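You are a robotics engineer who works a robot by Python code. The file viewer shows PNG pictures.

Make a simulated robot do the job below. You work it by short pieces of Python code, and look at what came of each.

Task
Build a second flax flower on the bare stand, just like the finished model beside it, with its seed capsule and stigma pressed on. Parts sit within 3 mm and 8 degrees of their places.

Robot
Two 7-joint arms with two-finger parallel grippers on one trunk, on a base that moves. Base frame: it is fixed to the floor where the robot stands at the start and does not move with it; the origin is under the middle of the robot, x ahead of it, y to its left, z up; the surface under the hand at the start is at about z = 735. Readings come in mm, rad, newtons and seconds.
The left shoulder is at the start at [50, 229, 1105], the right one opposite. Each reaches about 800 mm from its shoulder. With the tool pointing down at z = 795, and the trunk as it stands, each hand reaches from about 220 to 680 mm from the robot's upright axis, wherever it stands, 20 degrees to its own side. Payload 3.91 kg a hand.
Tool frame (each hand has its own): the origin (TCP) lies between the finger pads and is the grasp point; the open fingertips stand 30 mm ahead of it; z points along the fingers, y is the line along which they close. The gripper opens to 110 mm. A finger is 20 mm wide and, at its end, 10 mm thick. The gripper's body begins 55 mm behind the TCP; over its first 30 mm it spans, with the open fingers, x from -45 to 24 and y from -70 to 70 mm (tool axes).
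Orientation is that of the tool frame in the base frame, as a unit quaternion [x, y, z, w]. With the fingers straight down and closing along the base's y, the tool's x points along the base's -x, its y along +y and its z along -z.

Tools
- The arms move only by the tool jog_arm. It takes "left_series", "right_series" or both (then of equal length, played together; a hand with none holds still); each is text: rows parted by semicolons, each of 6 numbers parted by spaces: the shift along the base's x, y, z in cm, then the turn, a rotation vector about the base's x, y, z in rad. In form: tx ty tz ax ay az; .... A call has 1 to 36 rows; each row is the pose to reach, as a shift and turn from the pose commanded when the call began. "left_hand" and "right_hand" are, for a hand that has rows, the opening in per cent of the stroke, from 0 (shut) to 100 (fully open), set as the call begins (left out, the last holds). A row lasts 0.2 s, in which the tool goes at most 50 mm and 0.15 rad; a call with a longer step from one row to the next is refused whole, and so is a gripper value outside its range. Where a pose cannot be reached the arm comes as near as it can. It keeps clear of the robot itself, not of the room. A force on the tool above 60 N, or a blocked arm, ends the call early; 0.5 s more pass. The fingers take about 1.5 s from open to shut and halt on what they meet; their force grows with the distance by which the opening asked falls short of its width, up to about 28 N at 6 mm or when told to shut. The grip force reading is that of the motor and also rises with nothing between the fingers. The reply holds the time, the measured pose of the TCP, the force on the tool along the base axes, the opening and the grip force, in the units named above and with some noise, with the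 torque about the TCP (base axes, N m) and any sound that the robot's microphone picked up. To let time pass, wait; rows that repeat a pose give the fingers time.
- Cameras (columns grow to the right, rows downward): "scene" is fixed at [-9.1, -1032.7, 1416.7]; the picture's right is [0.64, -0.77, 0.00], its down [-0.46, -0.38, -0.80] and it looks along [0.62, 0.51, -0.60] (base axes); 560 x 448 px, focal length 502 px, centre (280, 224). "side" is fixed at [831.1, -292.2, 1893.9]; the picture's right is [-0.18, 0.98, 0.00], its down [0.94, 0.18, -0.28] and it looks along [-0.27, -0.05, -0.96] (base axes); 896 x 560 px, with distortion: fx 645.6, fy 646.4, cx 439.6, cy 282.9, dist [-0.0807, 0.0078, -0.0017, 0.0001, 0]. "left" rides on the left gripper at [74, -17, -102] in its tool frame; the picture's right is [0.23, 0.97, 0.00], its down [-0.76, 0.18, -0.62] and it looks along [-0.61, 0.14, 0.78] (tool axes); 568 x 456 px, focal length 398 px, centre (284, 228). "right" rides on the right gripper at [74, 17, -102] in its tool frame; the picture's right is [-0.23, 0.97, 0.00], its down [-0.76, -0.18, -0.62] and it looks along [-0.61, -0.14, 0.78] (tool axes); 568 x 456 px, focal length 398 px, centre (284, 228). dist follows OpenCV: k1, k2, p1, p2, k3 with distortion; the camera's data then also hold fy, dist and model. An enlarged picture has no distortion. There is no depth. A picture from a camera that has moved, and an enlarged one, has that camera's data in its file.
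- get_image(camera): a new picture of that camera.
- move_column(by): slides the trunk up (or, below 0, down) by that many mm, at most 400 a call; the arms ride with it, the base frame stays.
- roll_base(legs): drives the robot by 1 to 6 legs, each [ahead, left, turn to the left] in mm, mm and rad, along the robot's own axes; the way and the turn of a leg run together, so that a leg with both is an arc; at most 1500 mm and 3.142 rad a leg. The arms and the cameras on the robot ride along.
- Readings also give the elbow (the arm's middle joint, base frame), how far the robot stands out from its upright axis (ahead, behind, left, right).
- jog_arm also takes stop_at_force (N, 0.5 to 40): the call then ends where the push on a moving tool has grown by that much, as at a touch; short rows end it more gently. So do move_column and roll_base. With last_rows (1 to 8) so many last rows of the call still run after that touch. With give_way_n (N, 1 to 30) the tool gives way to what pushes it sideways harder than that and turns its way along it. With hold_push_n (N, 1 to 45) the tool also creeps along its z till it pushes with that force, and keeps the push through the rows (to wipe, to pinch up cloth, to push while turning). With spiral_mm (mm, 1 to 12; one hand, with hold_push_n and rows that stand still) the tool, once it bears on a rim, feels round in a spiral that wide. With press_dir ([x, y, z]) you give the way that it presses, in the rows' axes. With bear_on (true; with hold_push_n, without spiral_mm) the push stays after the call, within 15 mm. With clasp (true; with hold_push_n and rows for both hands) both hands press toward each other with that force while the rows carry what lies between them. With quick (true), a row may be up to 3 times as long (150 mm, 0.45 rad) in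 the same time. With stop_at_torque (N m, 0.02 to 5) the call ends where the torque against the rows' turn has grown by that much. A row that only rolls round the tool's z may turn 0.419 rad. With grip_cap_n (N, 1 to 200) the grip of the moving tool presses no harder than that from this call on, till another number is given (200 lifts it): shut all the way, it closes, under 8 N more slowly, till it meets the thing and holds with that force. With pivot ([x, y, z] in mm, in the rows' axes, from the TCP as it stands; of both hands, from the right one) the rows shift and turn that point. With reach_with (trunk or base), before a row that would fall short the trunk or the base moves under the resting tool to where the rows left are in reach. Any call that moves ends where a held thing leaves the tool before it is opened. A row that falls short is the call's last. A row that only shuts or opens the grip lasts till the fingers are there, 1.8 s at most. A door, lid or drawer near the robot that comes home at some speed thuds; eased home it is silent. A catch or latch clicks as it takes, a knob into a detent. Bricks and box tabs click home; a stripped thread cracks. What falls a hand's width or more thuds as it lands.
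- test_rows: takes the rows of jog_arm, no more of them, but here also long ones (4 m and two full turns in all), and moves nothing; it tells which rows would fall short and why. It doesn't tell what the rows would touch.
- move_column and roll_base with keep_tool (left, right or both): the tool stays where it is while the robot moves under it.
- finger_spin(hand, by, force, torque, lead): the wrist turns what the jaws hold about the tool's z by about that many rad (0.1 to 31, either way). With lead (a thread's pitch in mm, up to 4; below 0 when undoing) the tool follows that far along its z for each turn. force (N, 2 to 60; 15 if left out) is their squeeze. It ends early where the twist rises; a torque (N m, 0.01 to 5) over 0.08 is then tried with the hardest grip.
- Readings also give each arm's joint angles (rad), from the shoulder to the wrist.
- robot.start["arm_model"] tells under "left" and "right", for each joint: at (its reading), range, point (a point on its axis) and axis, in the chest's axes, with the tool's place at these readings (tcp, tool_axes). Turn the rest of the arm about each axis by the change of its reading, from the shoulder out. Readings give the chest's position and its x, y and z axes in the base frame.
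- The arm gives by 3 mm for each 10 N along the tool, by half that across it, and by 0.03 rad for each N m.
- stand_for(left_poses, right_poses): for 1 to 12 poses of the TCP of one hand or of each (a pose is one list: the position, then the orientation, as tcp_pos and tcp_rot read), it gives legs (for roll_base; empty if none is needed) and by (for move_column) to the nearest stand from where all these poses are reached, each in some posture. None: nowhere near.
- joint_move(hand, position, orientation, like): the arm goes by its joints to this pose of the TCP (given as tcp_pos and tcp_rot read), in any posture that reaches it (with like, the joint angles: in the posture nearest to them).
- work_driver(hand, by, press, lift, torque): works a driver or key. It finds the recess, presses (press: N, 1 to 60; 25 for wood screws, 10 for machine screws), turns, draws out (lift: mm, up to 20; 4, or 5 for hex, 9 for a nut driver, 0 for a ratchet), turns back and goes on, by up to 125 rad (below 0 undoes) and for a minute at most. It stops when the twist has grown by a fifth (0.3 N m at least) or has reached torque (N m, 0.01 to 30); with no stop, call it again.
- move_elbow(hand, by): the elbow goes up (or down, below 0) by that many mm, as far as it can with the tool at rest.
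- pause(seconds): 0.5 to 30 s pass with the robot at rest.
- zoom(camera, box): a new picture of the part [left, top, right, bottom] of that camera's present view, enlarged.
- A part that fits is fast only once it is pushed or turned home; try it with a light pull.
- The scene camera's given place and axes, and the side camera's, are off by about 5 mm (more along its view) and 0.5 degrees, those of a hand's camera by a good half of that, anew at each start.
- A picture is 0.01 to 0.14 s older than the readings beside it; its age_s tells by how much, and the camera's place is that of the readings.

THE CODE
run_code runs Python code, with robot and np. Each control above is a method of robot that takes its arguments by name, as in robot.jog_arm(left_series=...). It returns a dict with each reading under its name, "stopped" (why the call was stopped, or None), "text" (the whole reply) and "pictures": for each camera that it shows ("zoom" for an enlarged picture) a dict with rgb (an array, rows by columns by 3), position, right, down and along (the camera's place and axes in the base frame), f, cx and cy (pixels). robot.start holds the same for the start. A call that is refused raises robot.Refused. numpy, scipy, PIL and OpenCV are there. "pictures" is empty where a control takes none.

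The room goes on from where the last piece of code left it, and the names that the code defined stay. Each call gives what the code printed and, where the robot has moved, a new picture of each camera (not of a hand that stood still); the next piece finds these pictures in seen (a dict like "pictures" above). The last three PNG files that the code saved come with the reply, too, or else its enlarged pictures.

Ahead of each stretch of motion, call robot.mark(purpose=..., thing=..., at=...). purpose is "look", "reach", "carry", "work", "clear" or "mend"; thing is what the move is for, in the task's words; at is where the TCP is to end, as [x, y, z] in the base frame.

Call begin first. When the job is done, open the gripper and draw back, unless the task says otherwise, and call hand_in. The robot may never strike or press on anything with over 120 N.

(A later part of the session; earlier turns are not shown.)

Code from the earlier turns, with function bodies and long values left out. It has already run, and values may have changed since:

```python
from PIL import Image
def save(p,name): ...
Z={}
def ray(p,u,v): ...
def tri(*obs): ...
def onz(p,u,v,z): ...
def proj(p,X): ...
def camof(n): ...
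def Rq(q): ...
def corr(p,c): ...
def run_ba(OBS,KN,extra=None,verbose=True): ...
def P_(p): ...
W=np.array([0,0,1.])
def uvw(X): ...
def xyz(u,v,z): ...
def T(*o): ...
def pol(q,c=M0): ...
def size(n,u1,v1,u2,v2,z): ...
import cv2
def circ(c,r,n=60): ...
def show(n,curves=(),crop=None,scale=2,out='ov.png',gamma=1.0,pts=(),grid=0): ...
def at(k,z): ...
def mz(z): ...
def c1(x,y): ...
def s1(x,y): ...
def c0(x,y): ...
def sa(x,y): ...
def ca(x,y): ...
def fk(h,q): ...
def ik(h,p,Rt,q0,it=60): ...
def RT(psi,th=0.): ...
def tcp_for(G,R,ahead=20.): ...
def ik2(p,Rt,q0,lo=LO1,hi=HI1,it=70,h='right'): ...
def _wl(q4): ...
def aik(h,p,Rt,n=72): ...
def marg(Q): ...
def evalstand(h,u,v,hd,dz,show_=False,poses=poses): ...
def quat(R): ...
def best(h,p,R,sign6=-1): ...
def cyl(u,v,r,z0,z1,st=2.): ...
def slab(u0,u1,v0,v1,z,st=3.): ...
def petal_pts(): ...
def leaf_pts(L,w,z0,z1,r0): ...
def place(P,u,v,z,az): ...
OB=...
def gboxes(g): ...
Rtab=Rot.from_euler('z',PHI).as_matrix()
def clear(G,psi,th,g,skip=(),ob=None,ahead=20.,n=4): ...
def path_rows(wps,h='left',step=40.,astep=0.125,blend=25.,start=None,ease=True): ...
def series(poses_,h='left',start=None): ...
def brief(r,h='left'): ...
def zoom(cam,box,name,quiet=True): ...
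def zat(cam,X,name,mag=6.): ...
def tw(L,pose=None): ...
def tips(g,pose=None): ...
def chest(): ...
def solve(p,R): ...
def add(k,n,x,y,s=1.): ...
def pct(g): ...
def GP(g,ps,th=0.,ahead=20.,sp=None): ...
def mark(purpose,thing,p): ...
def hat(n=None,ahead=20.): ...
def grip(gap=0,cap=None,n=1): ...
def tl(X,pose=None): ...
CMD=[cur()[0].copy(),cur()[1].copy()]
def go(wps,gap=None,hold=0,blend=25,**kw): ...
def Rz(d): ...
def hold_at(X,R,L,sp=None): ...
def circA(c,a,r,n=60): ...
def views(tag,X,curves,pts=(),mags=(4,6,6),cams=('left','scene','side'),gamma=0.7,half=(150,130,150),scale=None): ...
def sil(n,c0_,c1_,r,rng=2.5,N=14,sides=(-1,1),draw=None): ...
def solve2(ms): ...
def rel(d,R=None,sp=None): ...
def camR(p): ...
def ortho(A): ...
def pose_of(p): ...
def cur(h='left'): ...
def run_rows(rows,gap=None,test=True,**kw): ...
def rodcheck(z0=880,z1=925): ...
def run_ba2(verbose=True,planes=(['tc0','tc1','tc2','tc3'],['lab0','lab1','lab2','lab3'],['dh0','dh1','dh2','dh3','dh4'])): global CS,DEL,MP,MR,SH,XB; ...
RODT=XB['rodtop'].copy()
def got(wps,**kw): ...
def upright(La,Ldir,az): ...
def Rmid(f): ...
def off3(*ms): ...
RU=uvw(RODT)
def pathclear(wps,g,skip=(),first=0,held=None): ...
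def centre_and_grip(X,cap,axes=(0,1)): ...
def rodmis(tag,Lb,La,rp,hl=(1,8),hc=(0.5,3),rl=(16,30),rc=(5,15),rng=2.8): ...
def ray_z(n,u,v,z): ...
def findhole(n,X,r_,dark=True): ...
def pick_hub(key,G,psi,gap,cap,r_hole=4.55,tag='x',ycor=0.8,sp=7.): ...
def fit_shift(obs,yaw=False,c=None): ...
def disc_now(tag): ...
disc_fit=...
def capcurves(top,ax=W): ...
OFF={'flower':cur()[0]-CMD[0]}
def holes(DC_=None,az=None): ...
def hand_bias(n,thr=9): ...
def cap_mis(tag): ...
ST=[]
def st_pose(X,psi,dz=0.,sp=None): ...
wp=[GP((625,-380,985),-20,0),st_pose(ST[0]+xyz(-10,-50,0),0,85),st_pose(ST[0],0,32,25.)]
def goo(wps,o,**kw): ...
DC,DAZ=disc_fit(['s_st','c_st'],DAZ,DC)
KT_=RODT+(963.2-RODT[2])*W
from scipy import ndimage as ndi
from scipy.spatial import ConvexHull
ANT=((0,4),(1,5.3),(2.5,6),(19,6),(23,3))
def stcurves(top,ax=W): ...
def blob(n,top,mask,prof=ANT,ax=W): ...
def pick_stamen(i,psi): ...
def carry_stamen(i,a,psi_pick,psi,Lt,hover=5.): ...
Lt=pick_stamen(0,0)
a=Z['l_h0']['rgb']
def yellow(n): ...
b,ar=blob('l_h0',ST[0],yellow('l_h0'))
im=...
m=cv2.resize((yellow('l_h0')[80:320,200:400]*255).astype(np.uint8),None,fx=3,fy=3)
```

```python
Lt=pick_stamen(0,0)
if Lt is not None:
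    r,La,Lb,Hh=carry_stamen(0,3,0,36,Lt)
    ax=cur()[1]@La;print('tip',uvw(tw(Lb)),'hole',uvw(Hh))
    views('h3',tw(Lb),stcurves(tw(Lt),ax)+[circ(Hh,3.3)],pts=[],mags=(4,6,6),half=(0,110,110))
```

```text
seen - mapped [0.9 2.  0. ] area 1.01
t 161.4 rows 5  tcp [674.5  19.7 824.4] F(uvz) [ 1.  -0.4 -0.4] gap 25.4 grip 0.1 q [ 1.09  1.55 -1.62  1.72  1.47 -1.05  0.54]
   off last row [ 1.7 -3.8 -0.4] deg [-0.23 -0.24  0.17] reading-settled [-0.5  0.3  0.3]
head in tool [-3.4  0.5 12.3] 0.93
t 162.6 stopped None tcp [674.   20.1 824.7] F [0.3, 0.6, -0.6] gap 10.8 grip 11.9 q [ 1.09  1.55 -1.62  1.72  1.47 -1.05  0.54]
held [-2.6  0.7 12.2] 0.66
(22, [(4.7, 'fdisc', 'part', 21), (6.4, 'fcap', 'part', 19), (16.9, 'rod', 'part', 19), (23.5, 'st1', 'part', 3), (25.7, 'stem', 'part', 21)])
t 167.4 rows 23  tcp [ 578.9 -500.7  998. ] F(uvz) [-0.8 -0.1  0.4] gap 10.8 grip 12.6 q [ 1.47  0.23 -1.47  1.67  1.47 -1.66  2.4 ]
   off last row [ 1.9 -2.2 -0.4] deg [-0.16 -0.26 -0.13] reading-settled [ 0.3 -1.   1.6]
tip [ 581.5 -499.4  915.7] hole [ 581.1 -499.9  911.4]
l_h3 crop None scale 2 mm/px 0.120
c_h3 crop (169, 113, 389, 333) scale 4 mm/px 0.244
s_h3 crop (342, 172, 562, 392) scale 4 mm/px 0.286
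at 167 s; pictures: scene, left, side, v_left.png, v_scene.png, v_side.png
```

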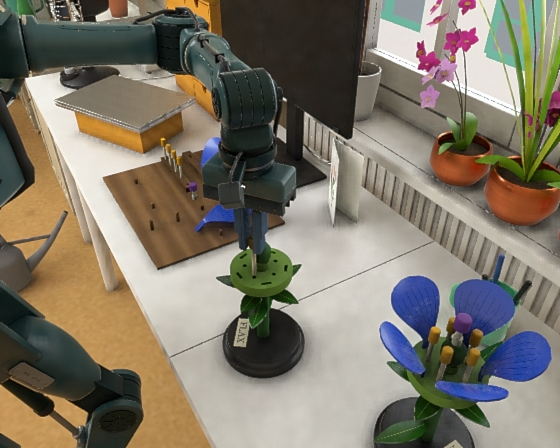

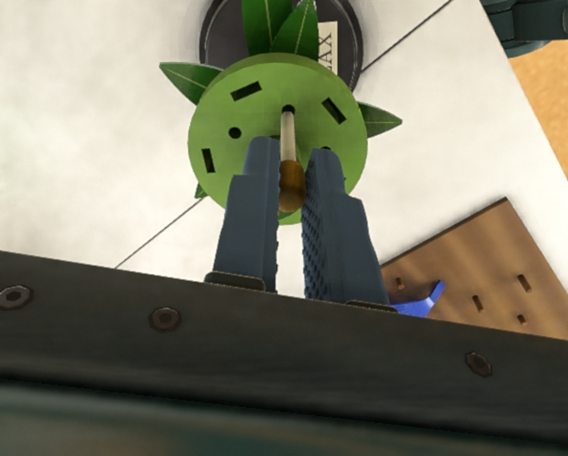

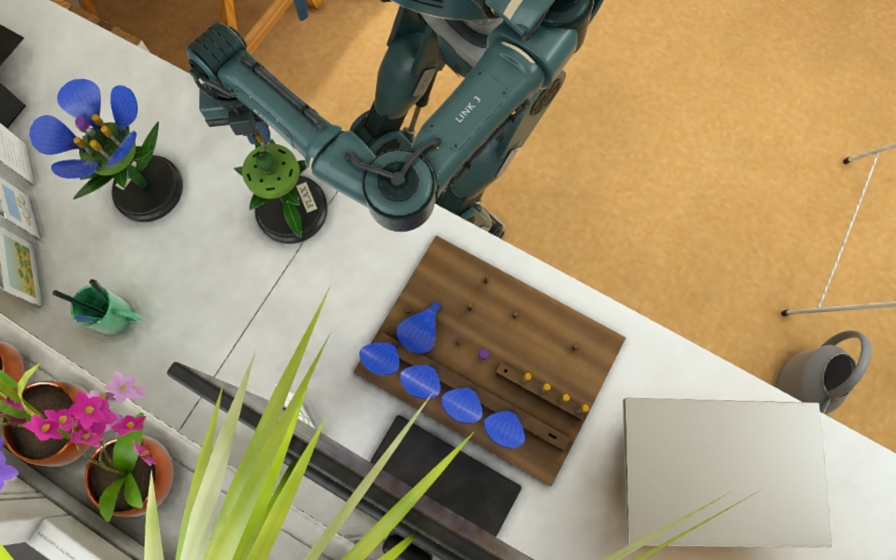

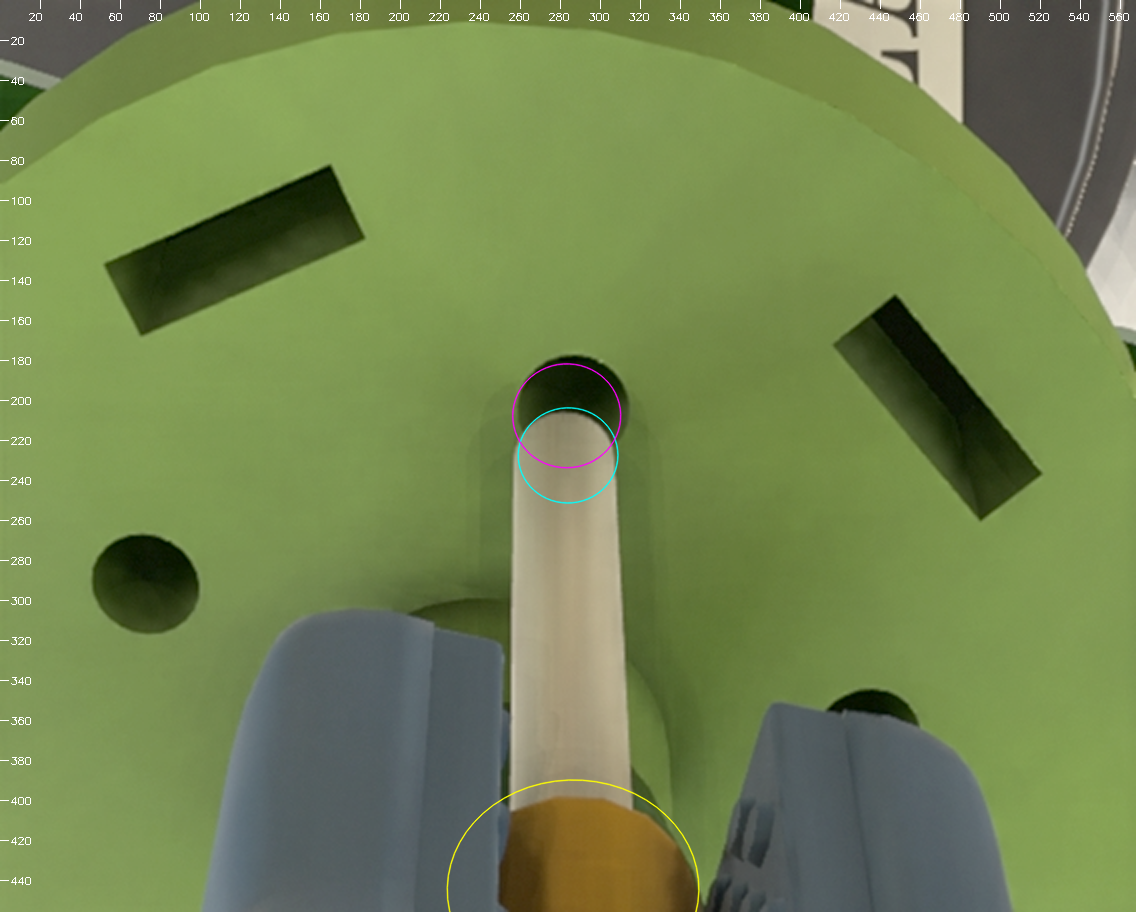

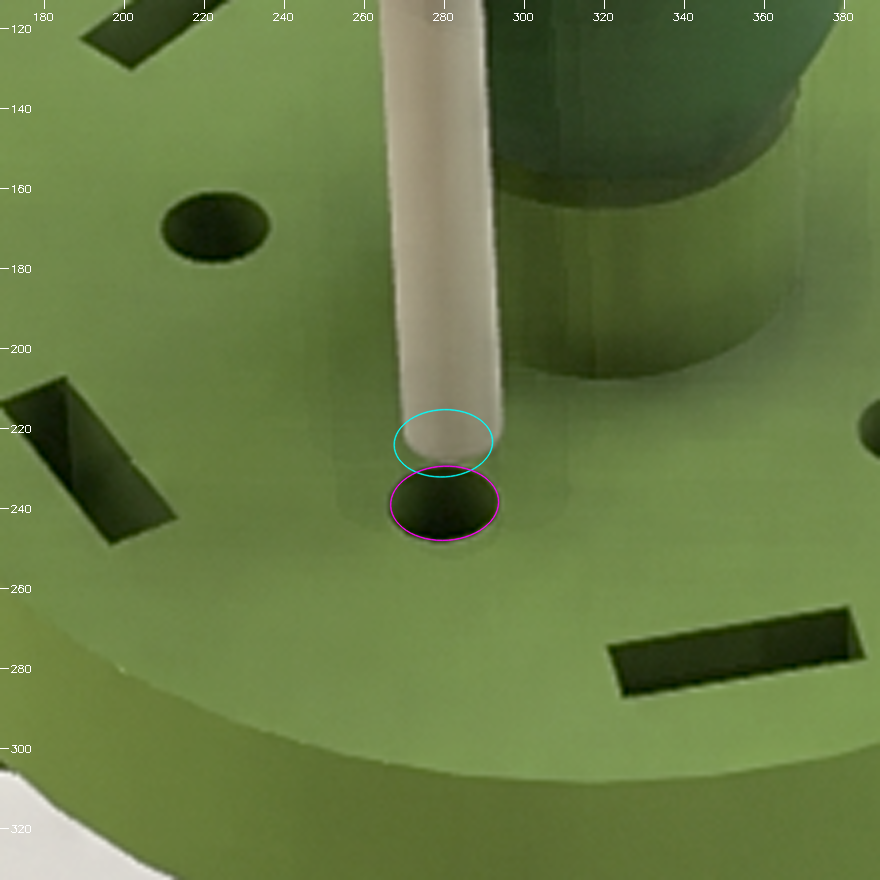

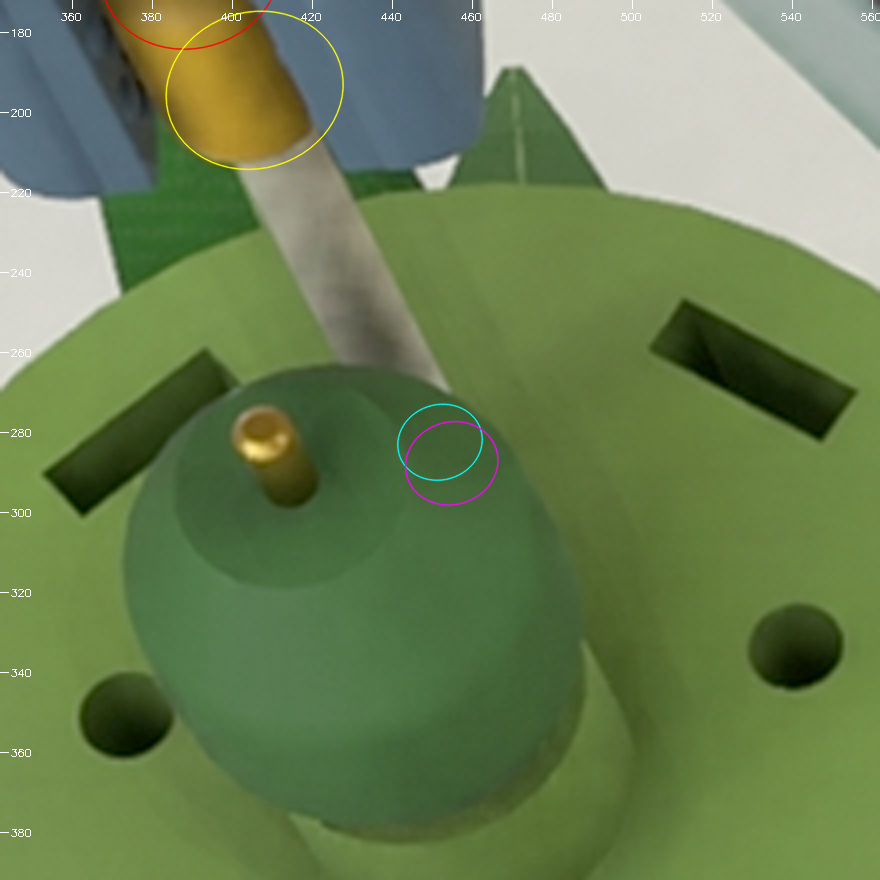

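```python
def st_meas(tag,Lt,La,Hh,cams=('left','scene','side'),pic=True):
    top=tw(Lt);ax=cur()[1]@La;tip=top-70*ax
    print('pred tip - hole',uvw(tip-Hh))
    if pic: views(tag,Hh+4*W,stcurves(top,ax)+[circ(Hh,3.35)],cams=cams)
    return top,ax,tip
top,ax,tip=st_meas('h3',Lt,La,Hh)
for n in ('l_h3','c_h3'):
    print(n,sil(n,tip+2*ax,tip+14*ax,3.0))
print(uvw(hand_bias('l_h3')))
```

```text
pred tip - hole [0.4 0.6 4.4]
l_h3 crop None scale 2 mm/px 0.120
c_h3 crop (150, 94, 410, 354) scale 3 mm/px 0.244
s_h3 crop (302, 132, 602, 432) scale 3 mm/px 0.286
l_h3 (array([-0.51021008,  0.86003398, -0.00521907]), np.float64(-0.21999999999999797), {-1: -0.26, 1: -0.18})
c_h3 (array([ 0.69222163, -0.72166581,  0.00526071]), np.float64(0.6000000000000028), {-1: 0.54, 1: 0.66})
  hand picture: holes seen - known [[-0.6, -0.1]]
[-0.6 -0.1  0. ]
at 167 s; pictures: v_left.png, v_scene.png, v_side.png
```

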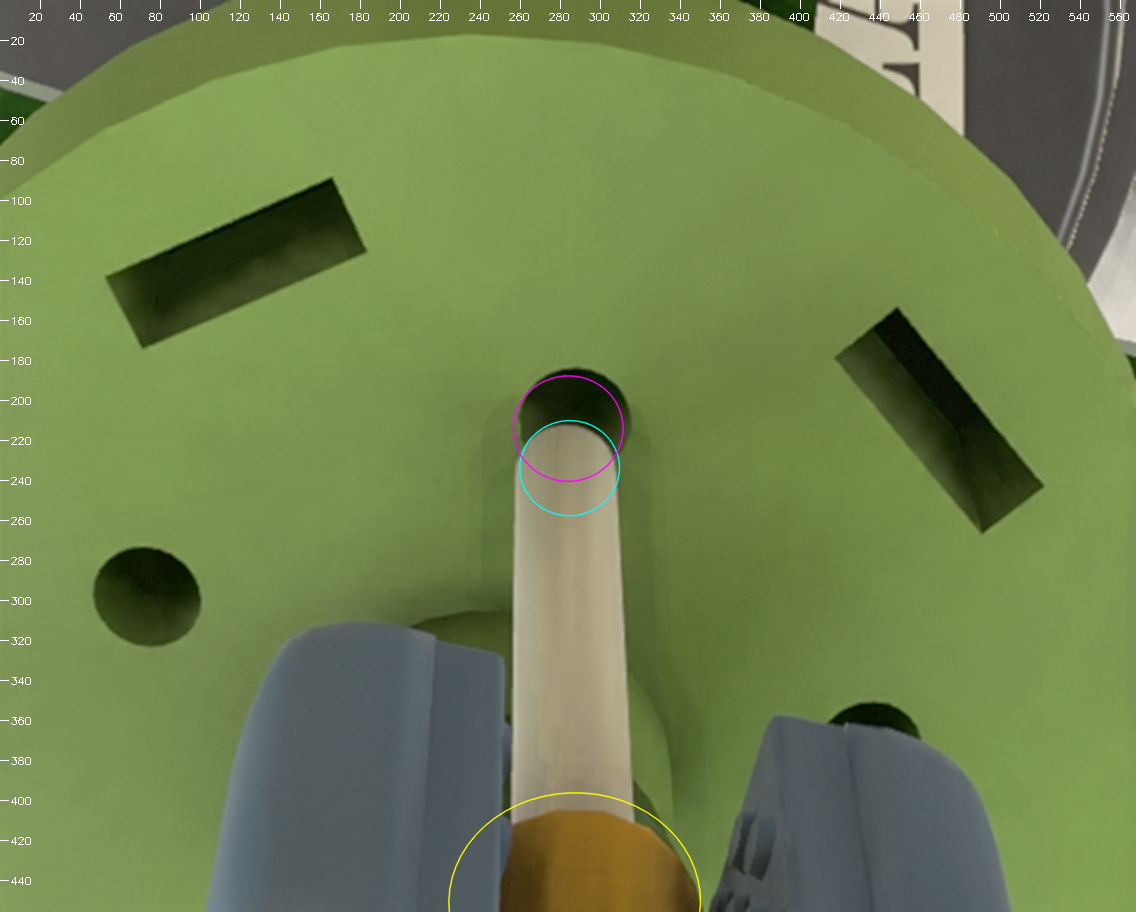

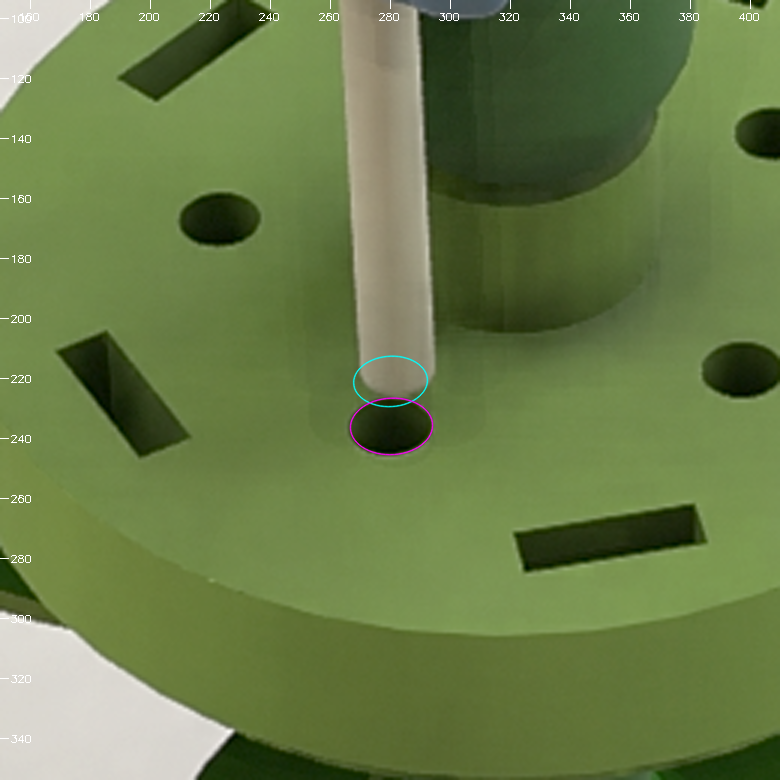

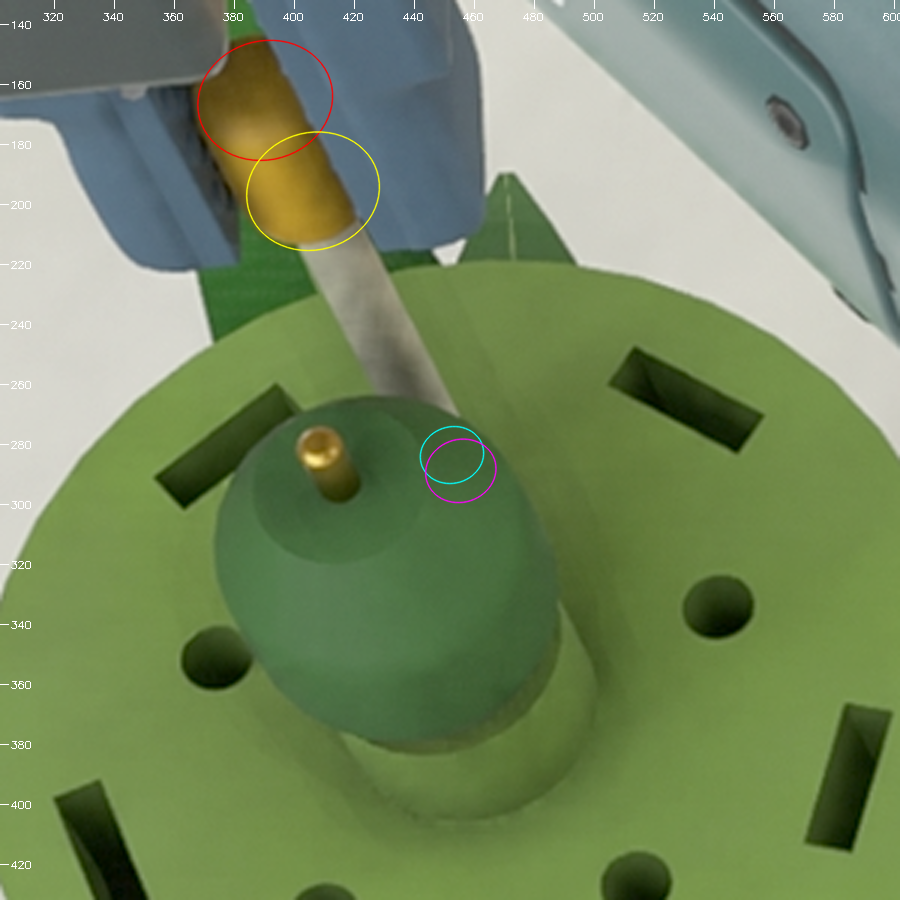

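```python
def descend(corr,h,depth,f=3.,extra=0.8):
    """corr: sideways mend (base), h: tip's height over the rim"""
    zs=[-min(1.2,h*0.3),-(h-2.0)] if h>3.5 else [-0.3]
    zs+=list(-(h+np.arange(-1.0,3.1,1.0)))+list(-(h+np.arange(5,depth-1,2.0)))+[-(h+depth-0.5),-(h+depth+extra)]
    rows=[rel(corr+z*W) for z in zs]
    return run_rows(rows+rows[-1:],stop_at_force=f)
p0=cur()[0]
r=descend(xyz(-0.93,-0.25,0),5.1,14)
print(uvw(cur()[0]-p0))
top,ax,tip=st_meas('i3',Lt,La,Hh)
```

```text
t 170.4 rows 14  tcp [ 578.8 -502.1  977.5] F(uvz) [-0.2  0.   0.1] gap 10.7 grip 14.0 q [ 1.44  0.23 -1.49  1.67  1.44 -1.63  2.4 ]
   off last row [ 2.7 -3.4 -1. ] deg [-0.03 -0.31 -0.13] reading-settled [-1.6  0.8  1.9]
[ -0.2  -1.4 -20.4]
pred tip - hole [  0.3  -0.7 -16. ]
l_i3 crop None scale 2 mm/px 0.111
c_i3 crop (150, 94, 410, 354) scale 3 mm/px 0.244
s_i3 crop (302, 132, 602, 432) scale 3 mm/px 0.286
at 170 s; pictures: scene, left, side, v_left.png, v_scene.png, v_side.png
```

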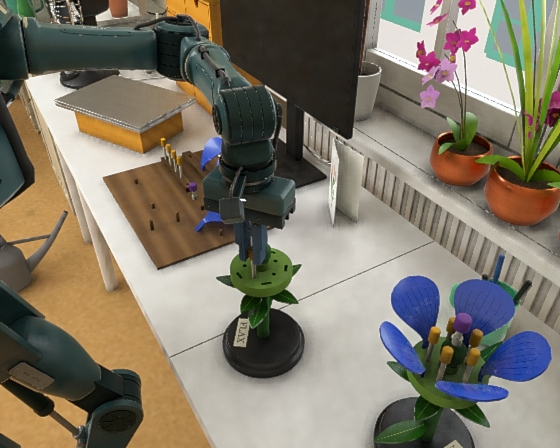

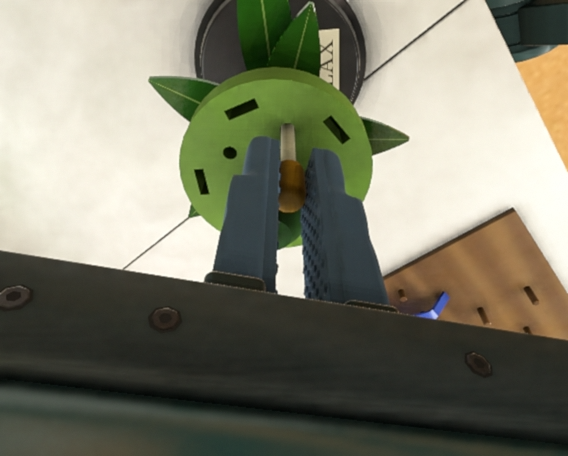

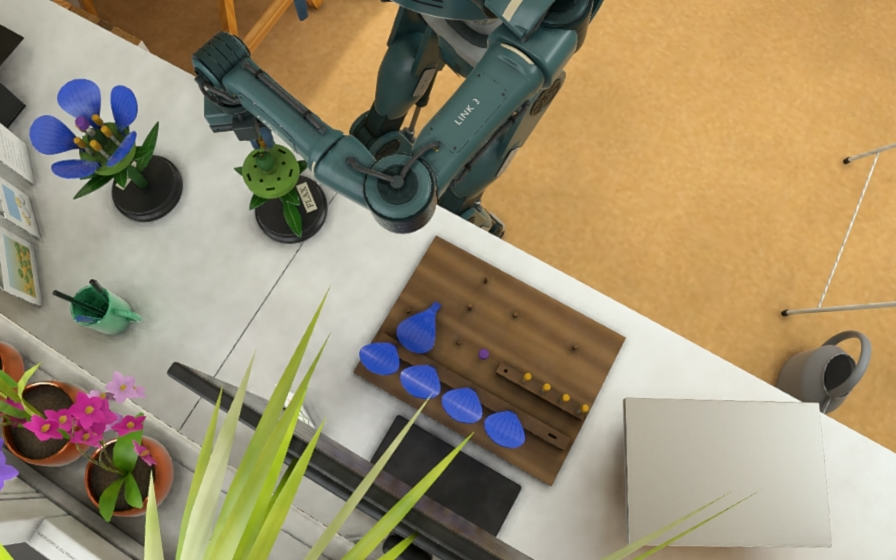

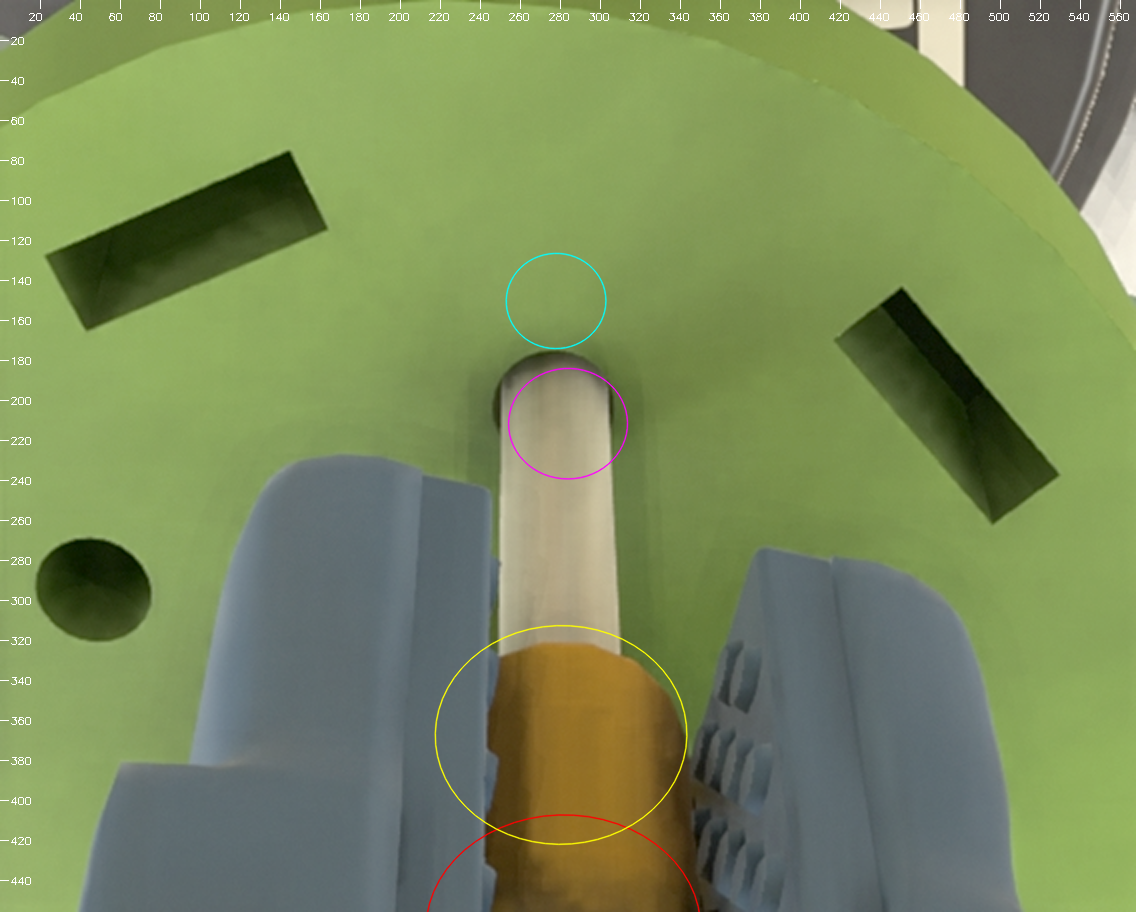

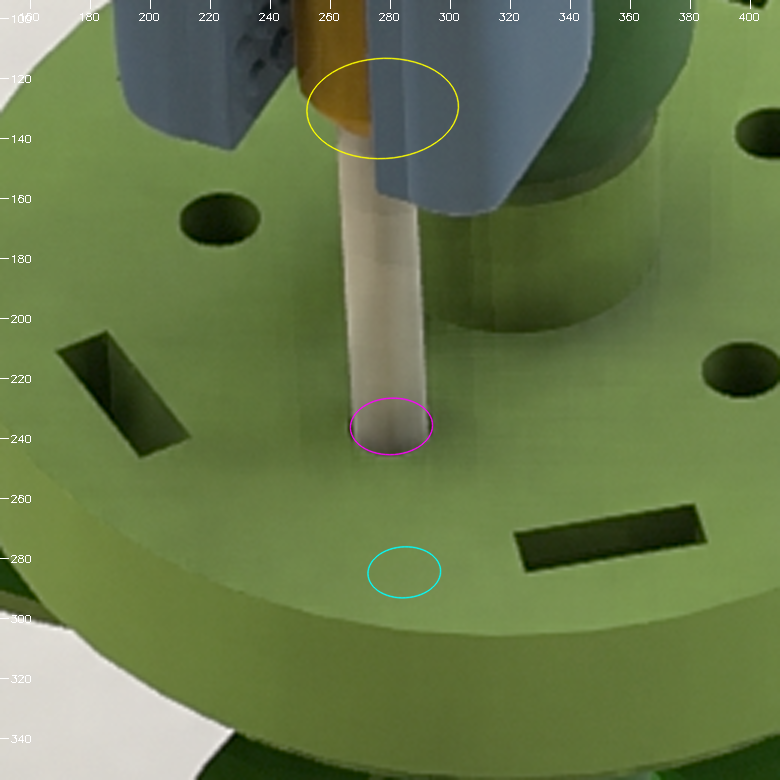

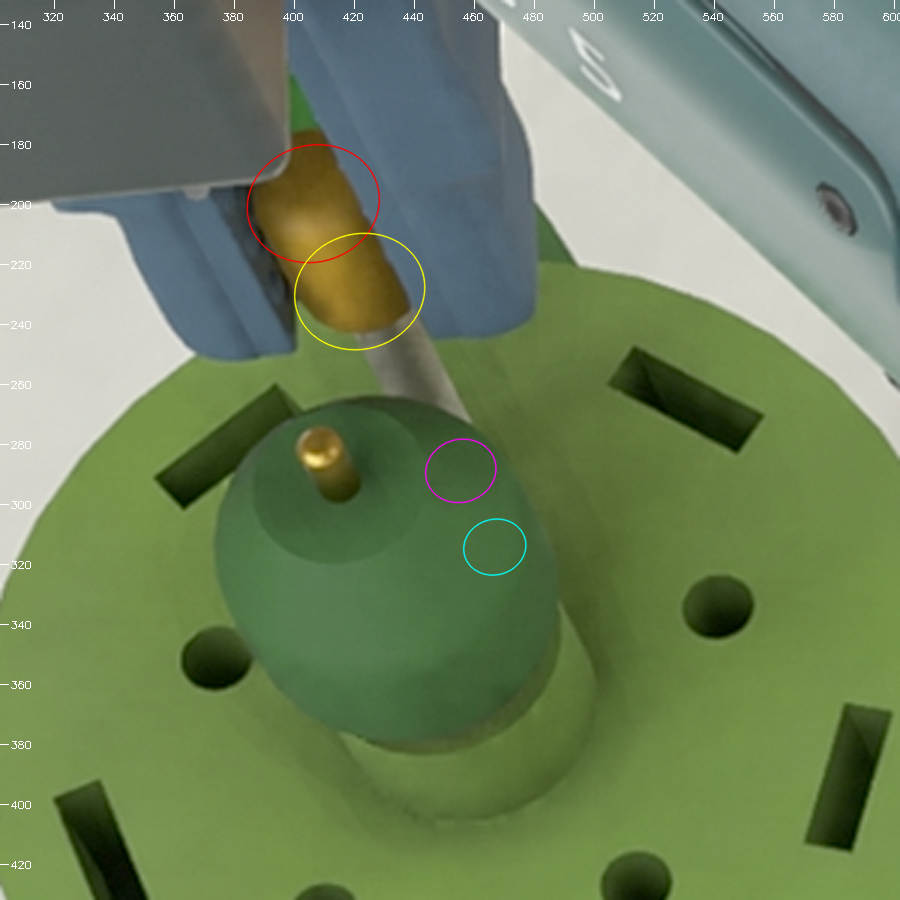

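```python
def to_next_stamen(i,psi_from,psi,a_done):
    H=holes()[a_done];h=uvw(H);OB['fst%d'%a_done]=cyl(h[0],h[1],6,912,967.5)
    mark('clear','stamen',CMD[0]+40*W)
    r=grip(21)
    tgt=st_pose(ST[i],psi,32,25.);f=lambda t:RT(psi_from+(psi-psi_from)*t)
    wp=[rel(24*W,sp=14.),rel(52*W),(xyz(650,-300,1020),f(0.42)),(xyz(675,uvw(ST[i])[1]-50,915),f(0.95)),(tgt[0]-OFF['tray'],)+tuple(tgt[1:])]
    print(pathclear(wp,24,('tray',),first=2))
    mark('reach','stamen',st_pose(ST[i],psi)[0])
    return go(wp,gap=24,hold=1)
r=to_next_stamen(1,36,0,3)
zat('scene',DC+25*W,'c_a',5);show('c_a',stcurves(holes()[3]+55.9*W),scale=2,out='a.png')
zat('left',ST[1]-10*W,'l_a',2.5);show('l_a',stcurves(ST[1]),scale=1,out='b.png')
```

```text
t 171.0 stopped None tcp [ 577.1 -501.3  979.3] F [1.2, 0.0, 0.0] gap 20.7 grip 0.2 q [ 1.44  0.23 -1.49  1.67  1.44 -1.63  2.4 ]
(21, [(15.6, 'st1', 'tip', 20), (16.2, 'st2', 'tip', 20), (23.3, 'fst3', 'tip', 2), (30.9, 'fcap', 'tip', 2), (44.3, 'st3', 'tip', 20)])
t 176.0 rows 22  tcp [673.3  55.7 858.9] F(uvz) [ 0.2 -0.   0. ] gap 23.8 grip 0.1 q [ 0.99  1.63 -1.49  1.68  1.55 -1.06  0.41]
   off last row [ 2.  -1.2  2. ] deg [-0.31 -0.01  0.08] reading-settled [-1.2 -1.1  0. ]
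at 176 s; pictures: scene, left, side, a.png, b.png
```

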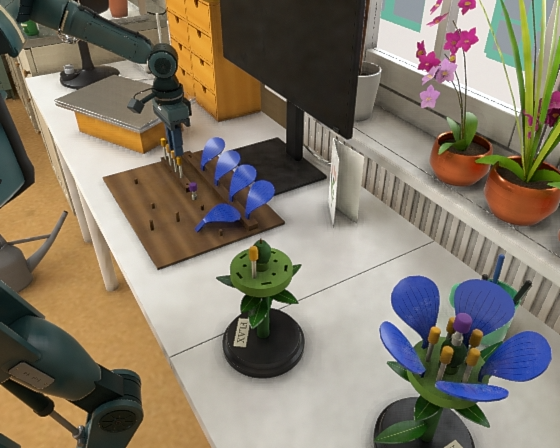

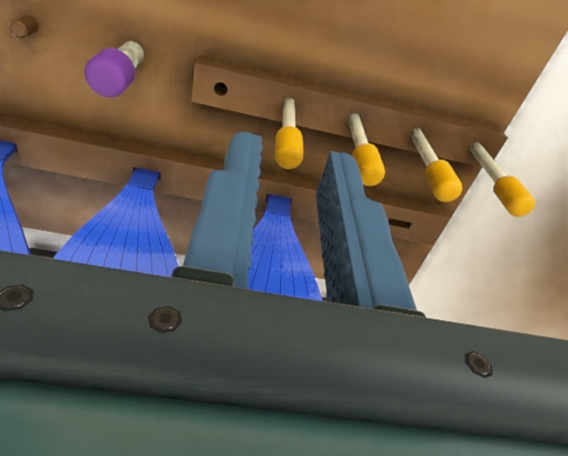

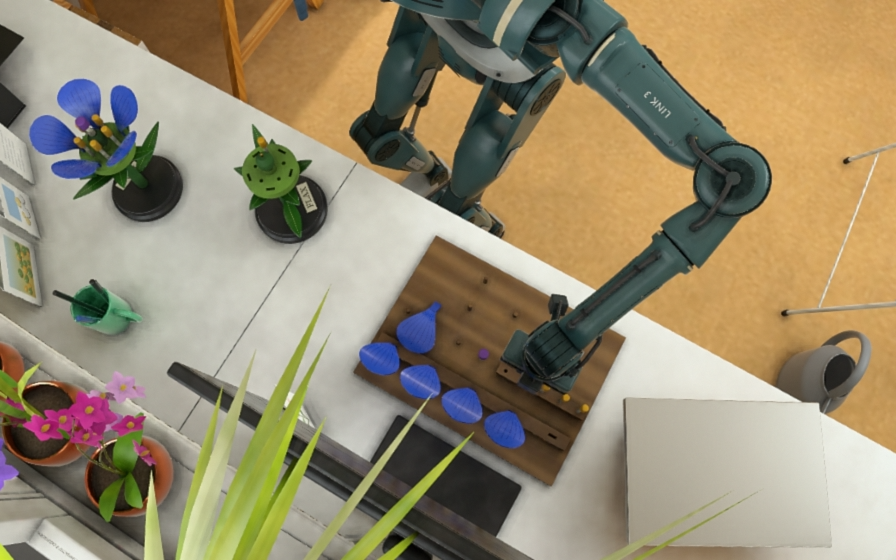

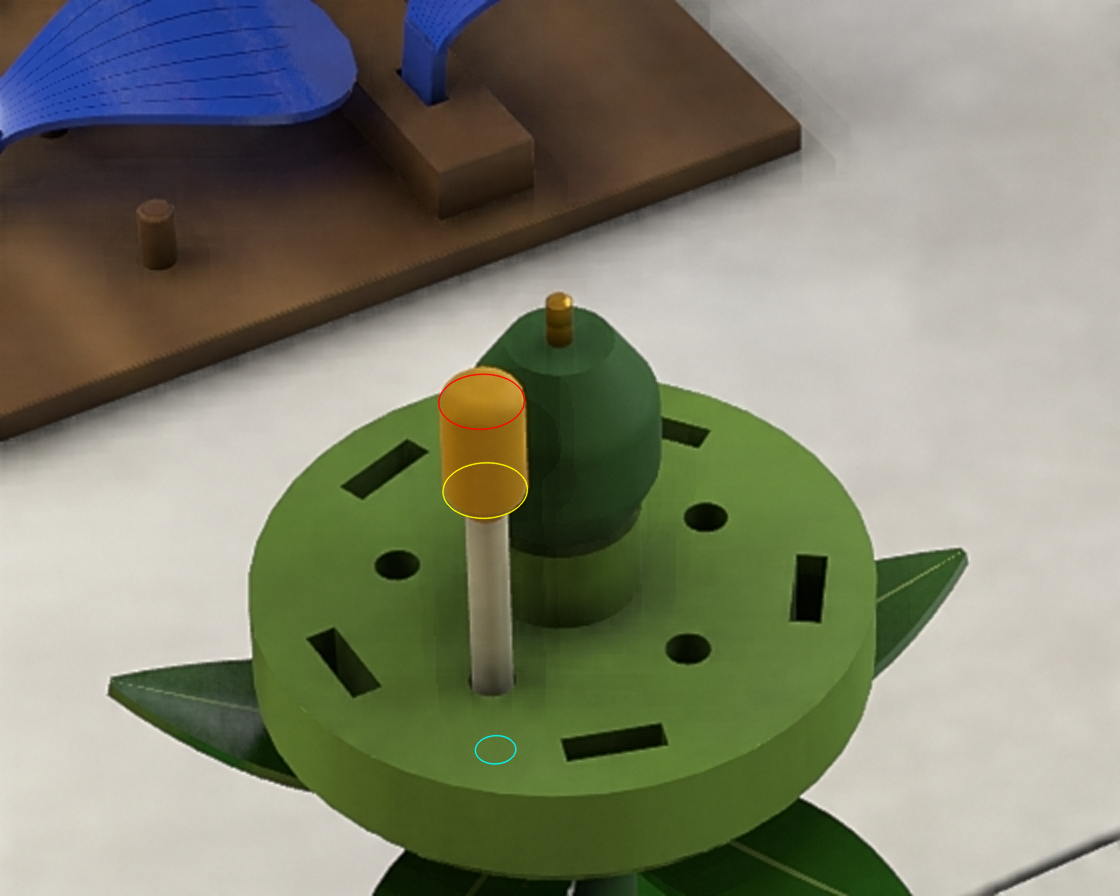

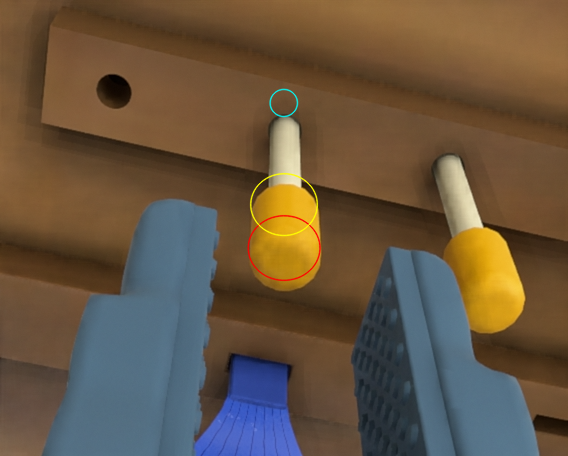

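```python
Lt=pick_stamen(1,0)
p,R=cur();print(Lt)
show('l_h1',stcurves(tw(Lt)),scale=1,out='a.png');show('l_h2',stcurves(tw(Lt)),scale=1,out='b.png')
```

```text
seen - mapped [1.8 0.8 0. ] area 1.0
t 177.8 rows 5  tcp [673.5  56.  823.8] F(uvz) [-0.4  0.3  0.3] gap 23.8 grip 0.1 q [ 0.94  1.57 -1.53  1.63  1.52 -0.97  0.42]
   off last row [ 1.1 -1.8  0.4] deg [-0.19 -0.33  0.2 ] reading-settled [ 0.2 -1.2 -0.2]
head in tool [-4.5  0.9 11.4] 0.95
t 179.2 rows 3  tcp [674.7  56.3 823. ] F(uvz) [-0.3 -0.  -0.1] gap 10.7 grip 13.2 q [ 0.94  1.57 -1.53  1.62  1.53 -0.97  0.42]
   off last row [ 2.3 -2.5 -0.4] deg [-0.24 -0.35  0.21] reading-settled [-2.8  0.1  2.4]
held [-1.5  0.5 10.6] 0.51
[-1.46015235  0.         10.6226894 ]
at 179 s; pictures: scene, left, side, a.png, b.png
```

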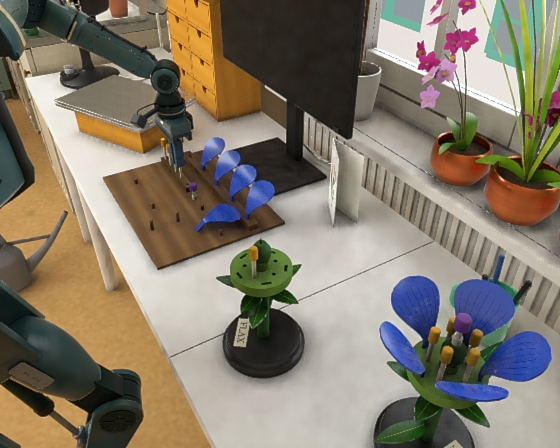

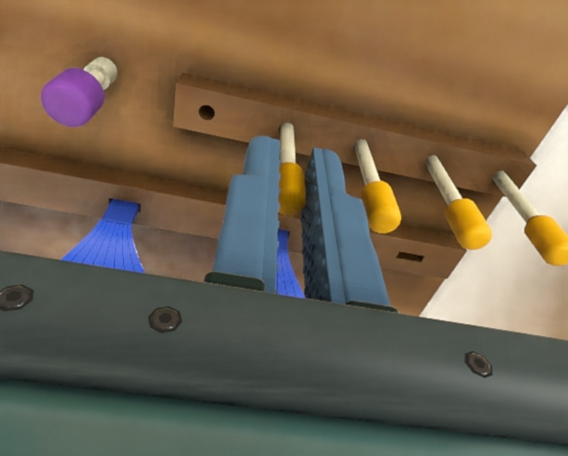

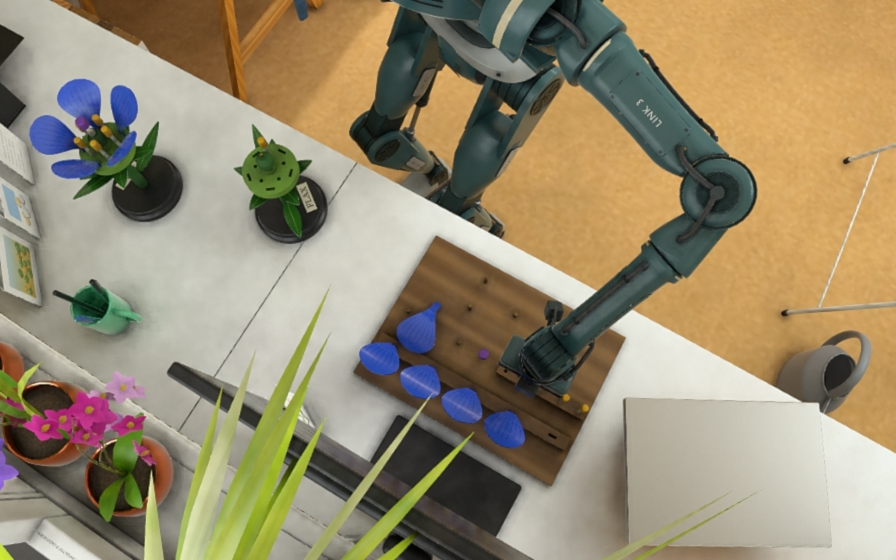

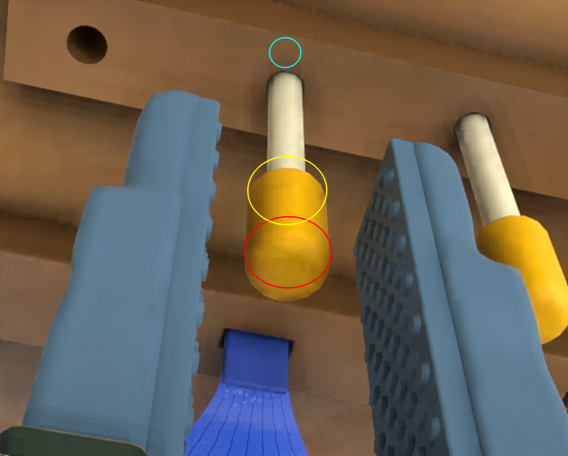

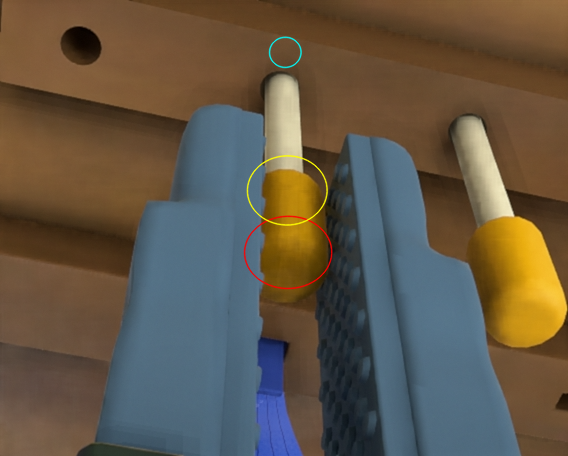

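```python
Lt=np.array([-4.5,0,11.4])
top=tw(Lt);print(uvw(top))
zat('scene',top-35*W,'c_b',6);show('c_b',stcurves(top),scale=2,out='a.png',grid=20)
for h0,h1 in ((24,34),(42,54)):
    print(sil('c_b',top-h1*W,top-h0*W,3.0,rng=4))
print(uvw(OB['srack'].max(0)@Rtab.T),OB['srack'].max(0))
```

```text
[679.2  56.3 811.6]
(array([ 0.792022  , -0.61049254,  0.        ]), np.float64(-2.4399999999999986), {-1: -2.56, 1: -2.32})
(array([ 0.792022  , -0.61049254,  0.        ]), np.float64(-2.4399999999999986), {-1: -2.48, 1: -2.4})
[684.4 175.8 755.1] [684.4 175.8 755.1]
at 179 s; pictures: a.png
```

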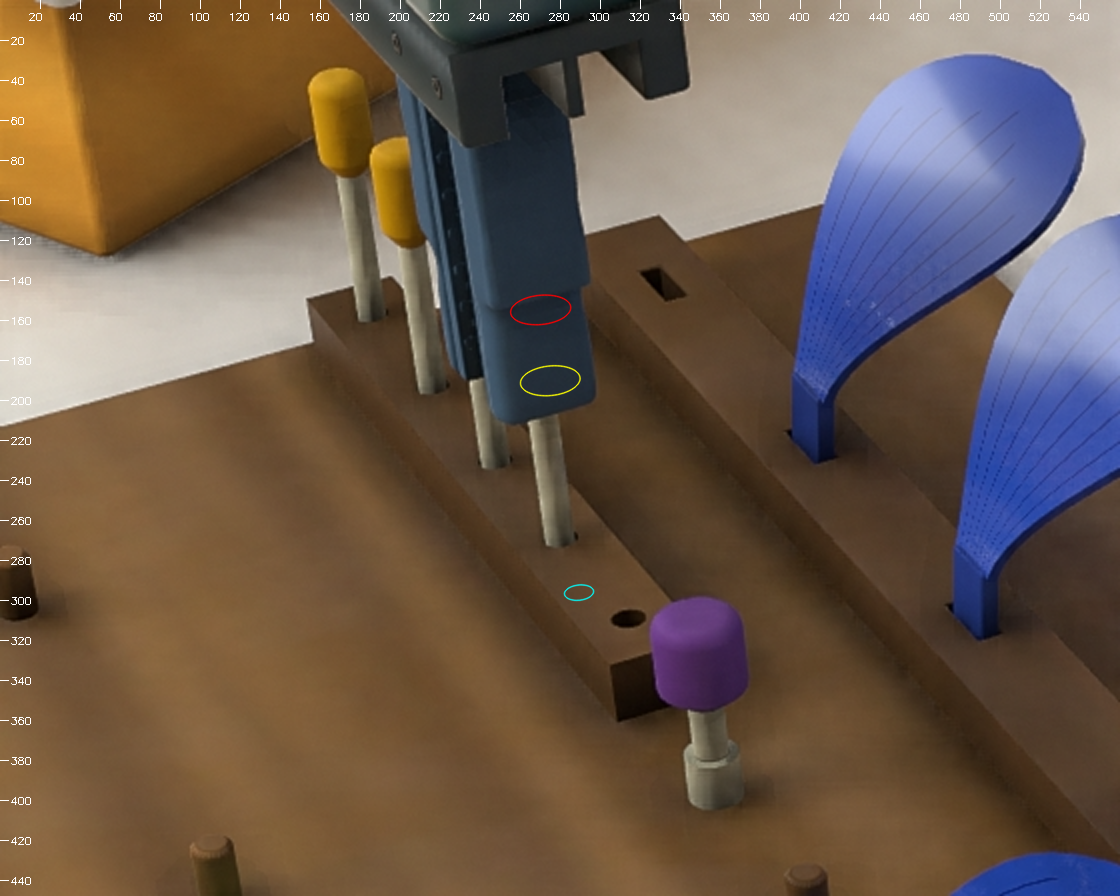

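```python
Lt=np.array([-4.2,0,12.2])
r,La,Lb,Hh=carry_stamen(1,2,0,-36,Lt)
top,ax,tip=st_meas('h2',Lt,La,Hh)
for n in ('l_h2','c_h2','s_h2'):
    print(n,sil(n,tip+3*ax,tip+14*ax,3.0,rng=3.5),uvw(findhole(n,Hh,3.3)[0]-Hh))
```

```text
(22, [(4.6, 'fdisc', 'part', 21), (10.1, 'fcap', 'part', 19), (11.3, 'fst3', 'tip', 21), (20.5, 'rod', 'part', 19), (25.8, 'st2', 'part', 3)])
t 184.0 rows 23  tcp [ 577.  -467.2  998.8] F(uvz) [-0.   0.1 -0.8] gap 10.7 grip 12.7 q [ 1.47  0.34 -1.48  1.8   1.48 -1.64  1.17]
   off last row [ 1.3 -2.2  0.5] deg [-0.43  0.02  0.12] reading-settled [ 0.6 -0.3 -0.2]
pred tip - hole [-0.7  0.2  5.3]
l_h2 crop None scale 2 mm/px 0.122
c_h2 crop (149, 94, 409, 354) scale 3 mm/px 0.251
s_h2 crop (301, 132, 601, 432) scale 3 mm/px 0.283
l_h2 (array([ 0.66184268,  0.74960951, -0.0070611 ]), np.float64(-0.01999999999999691), {-1: -0.1, 1: 0.06}) [-1.4  0.6  0. ]
c_h2 (array([ 0.70856375, -0.70564069,  0.00293769]), np.float64(0.3000000000000034), {-1: 0.3, 1: 0.3}) [-0.1  0.1  0. ]
s_h2 (array([-0.61177967,  0.79101908, -0.00380155]), np.float64(-0.3199999999999972), {-1: -0.34, 1: -0.3}) [-0.  0.  0.]
at 184 s; pictures: scene, left, side, v_left.png, v_scene.png, v_side.png
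```

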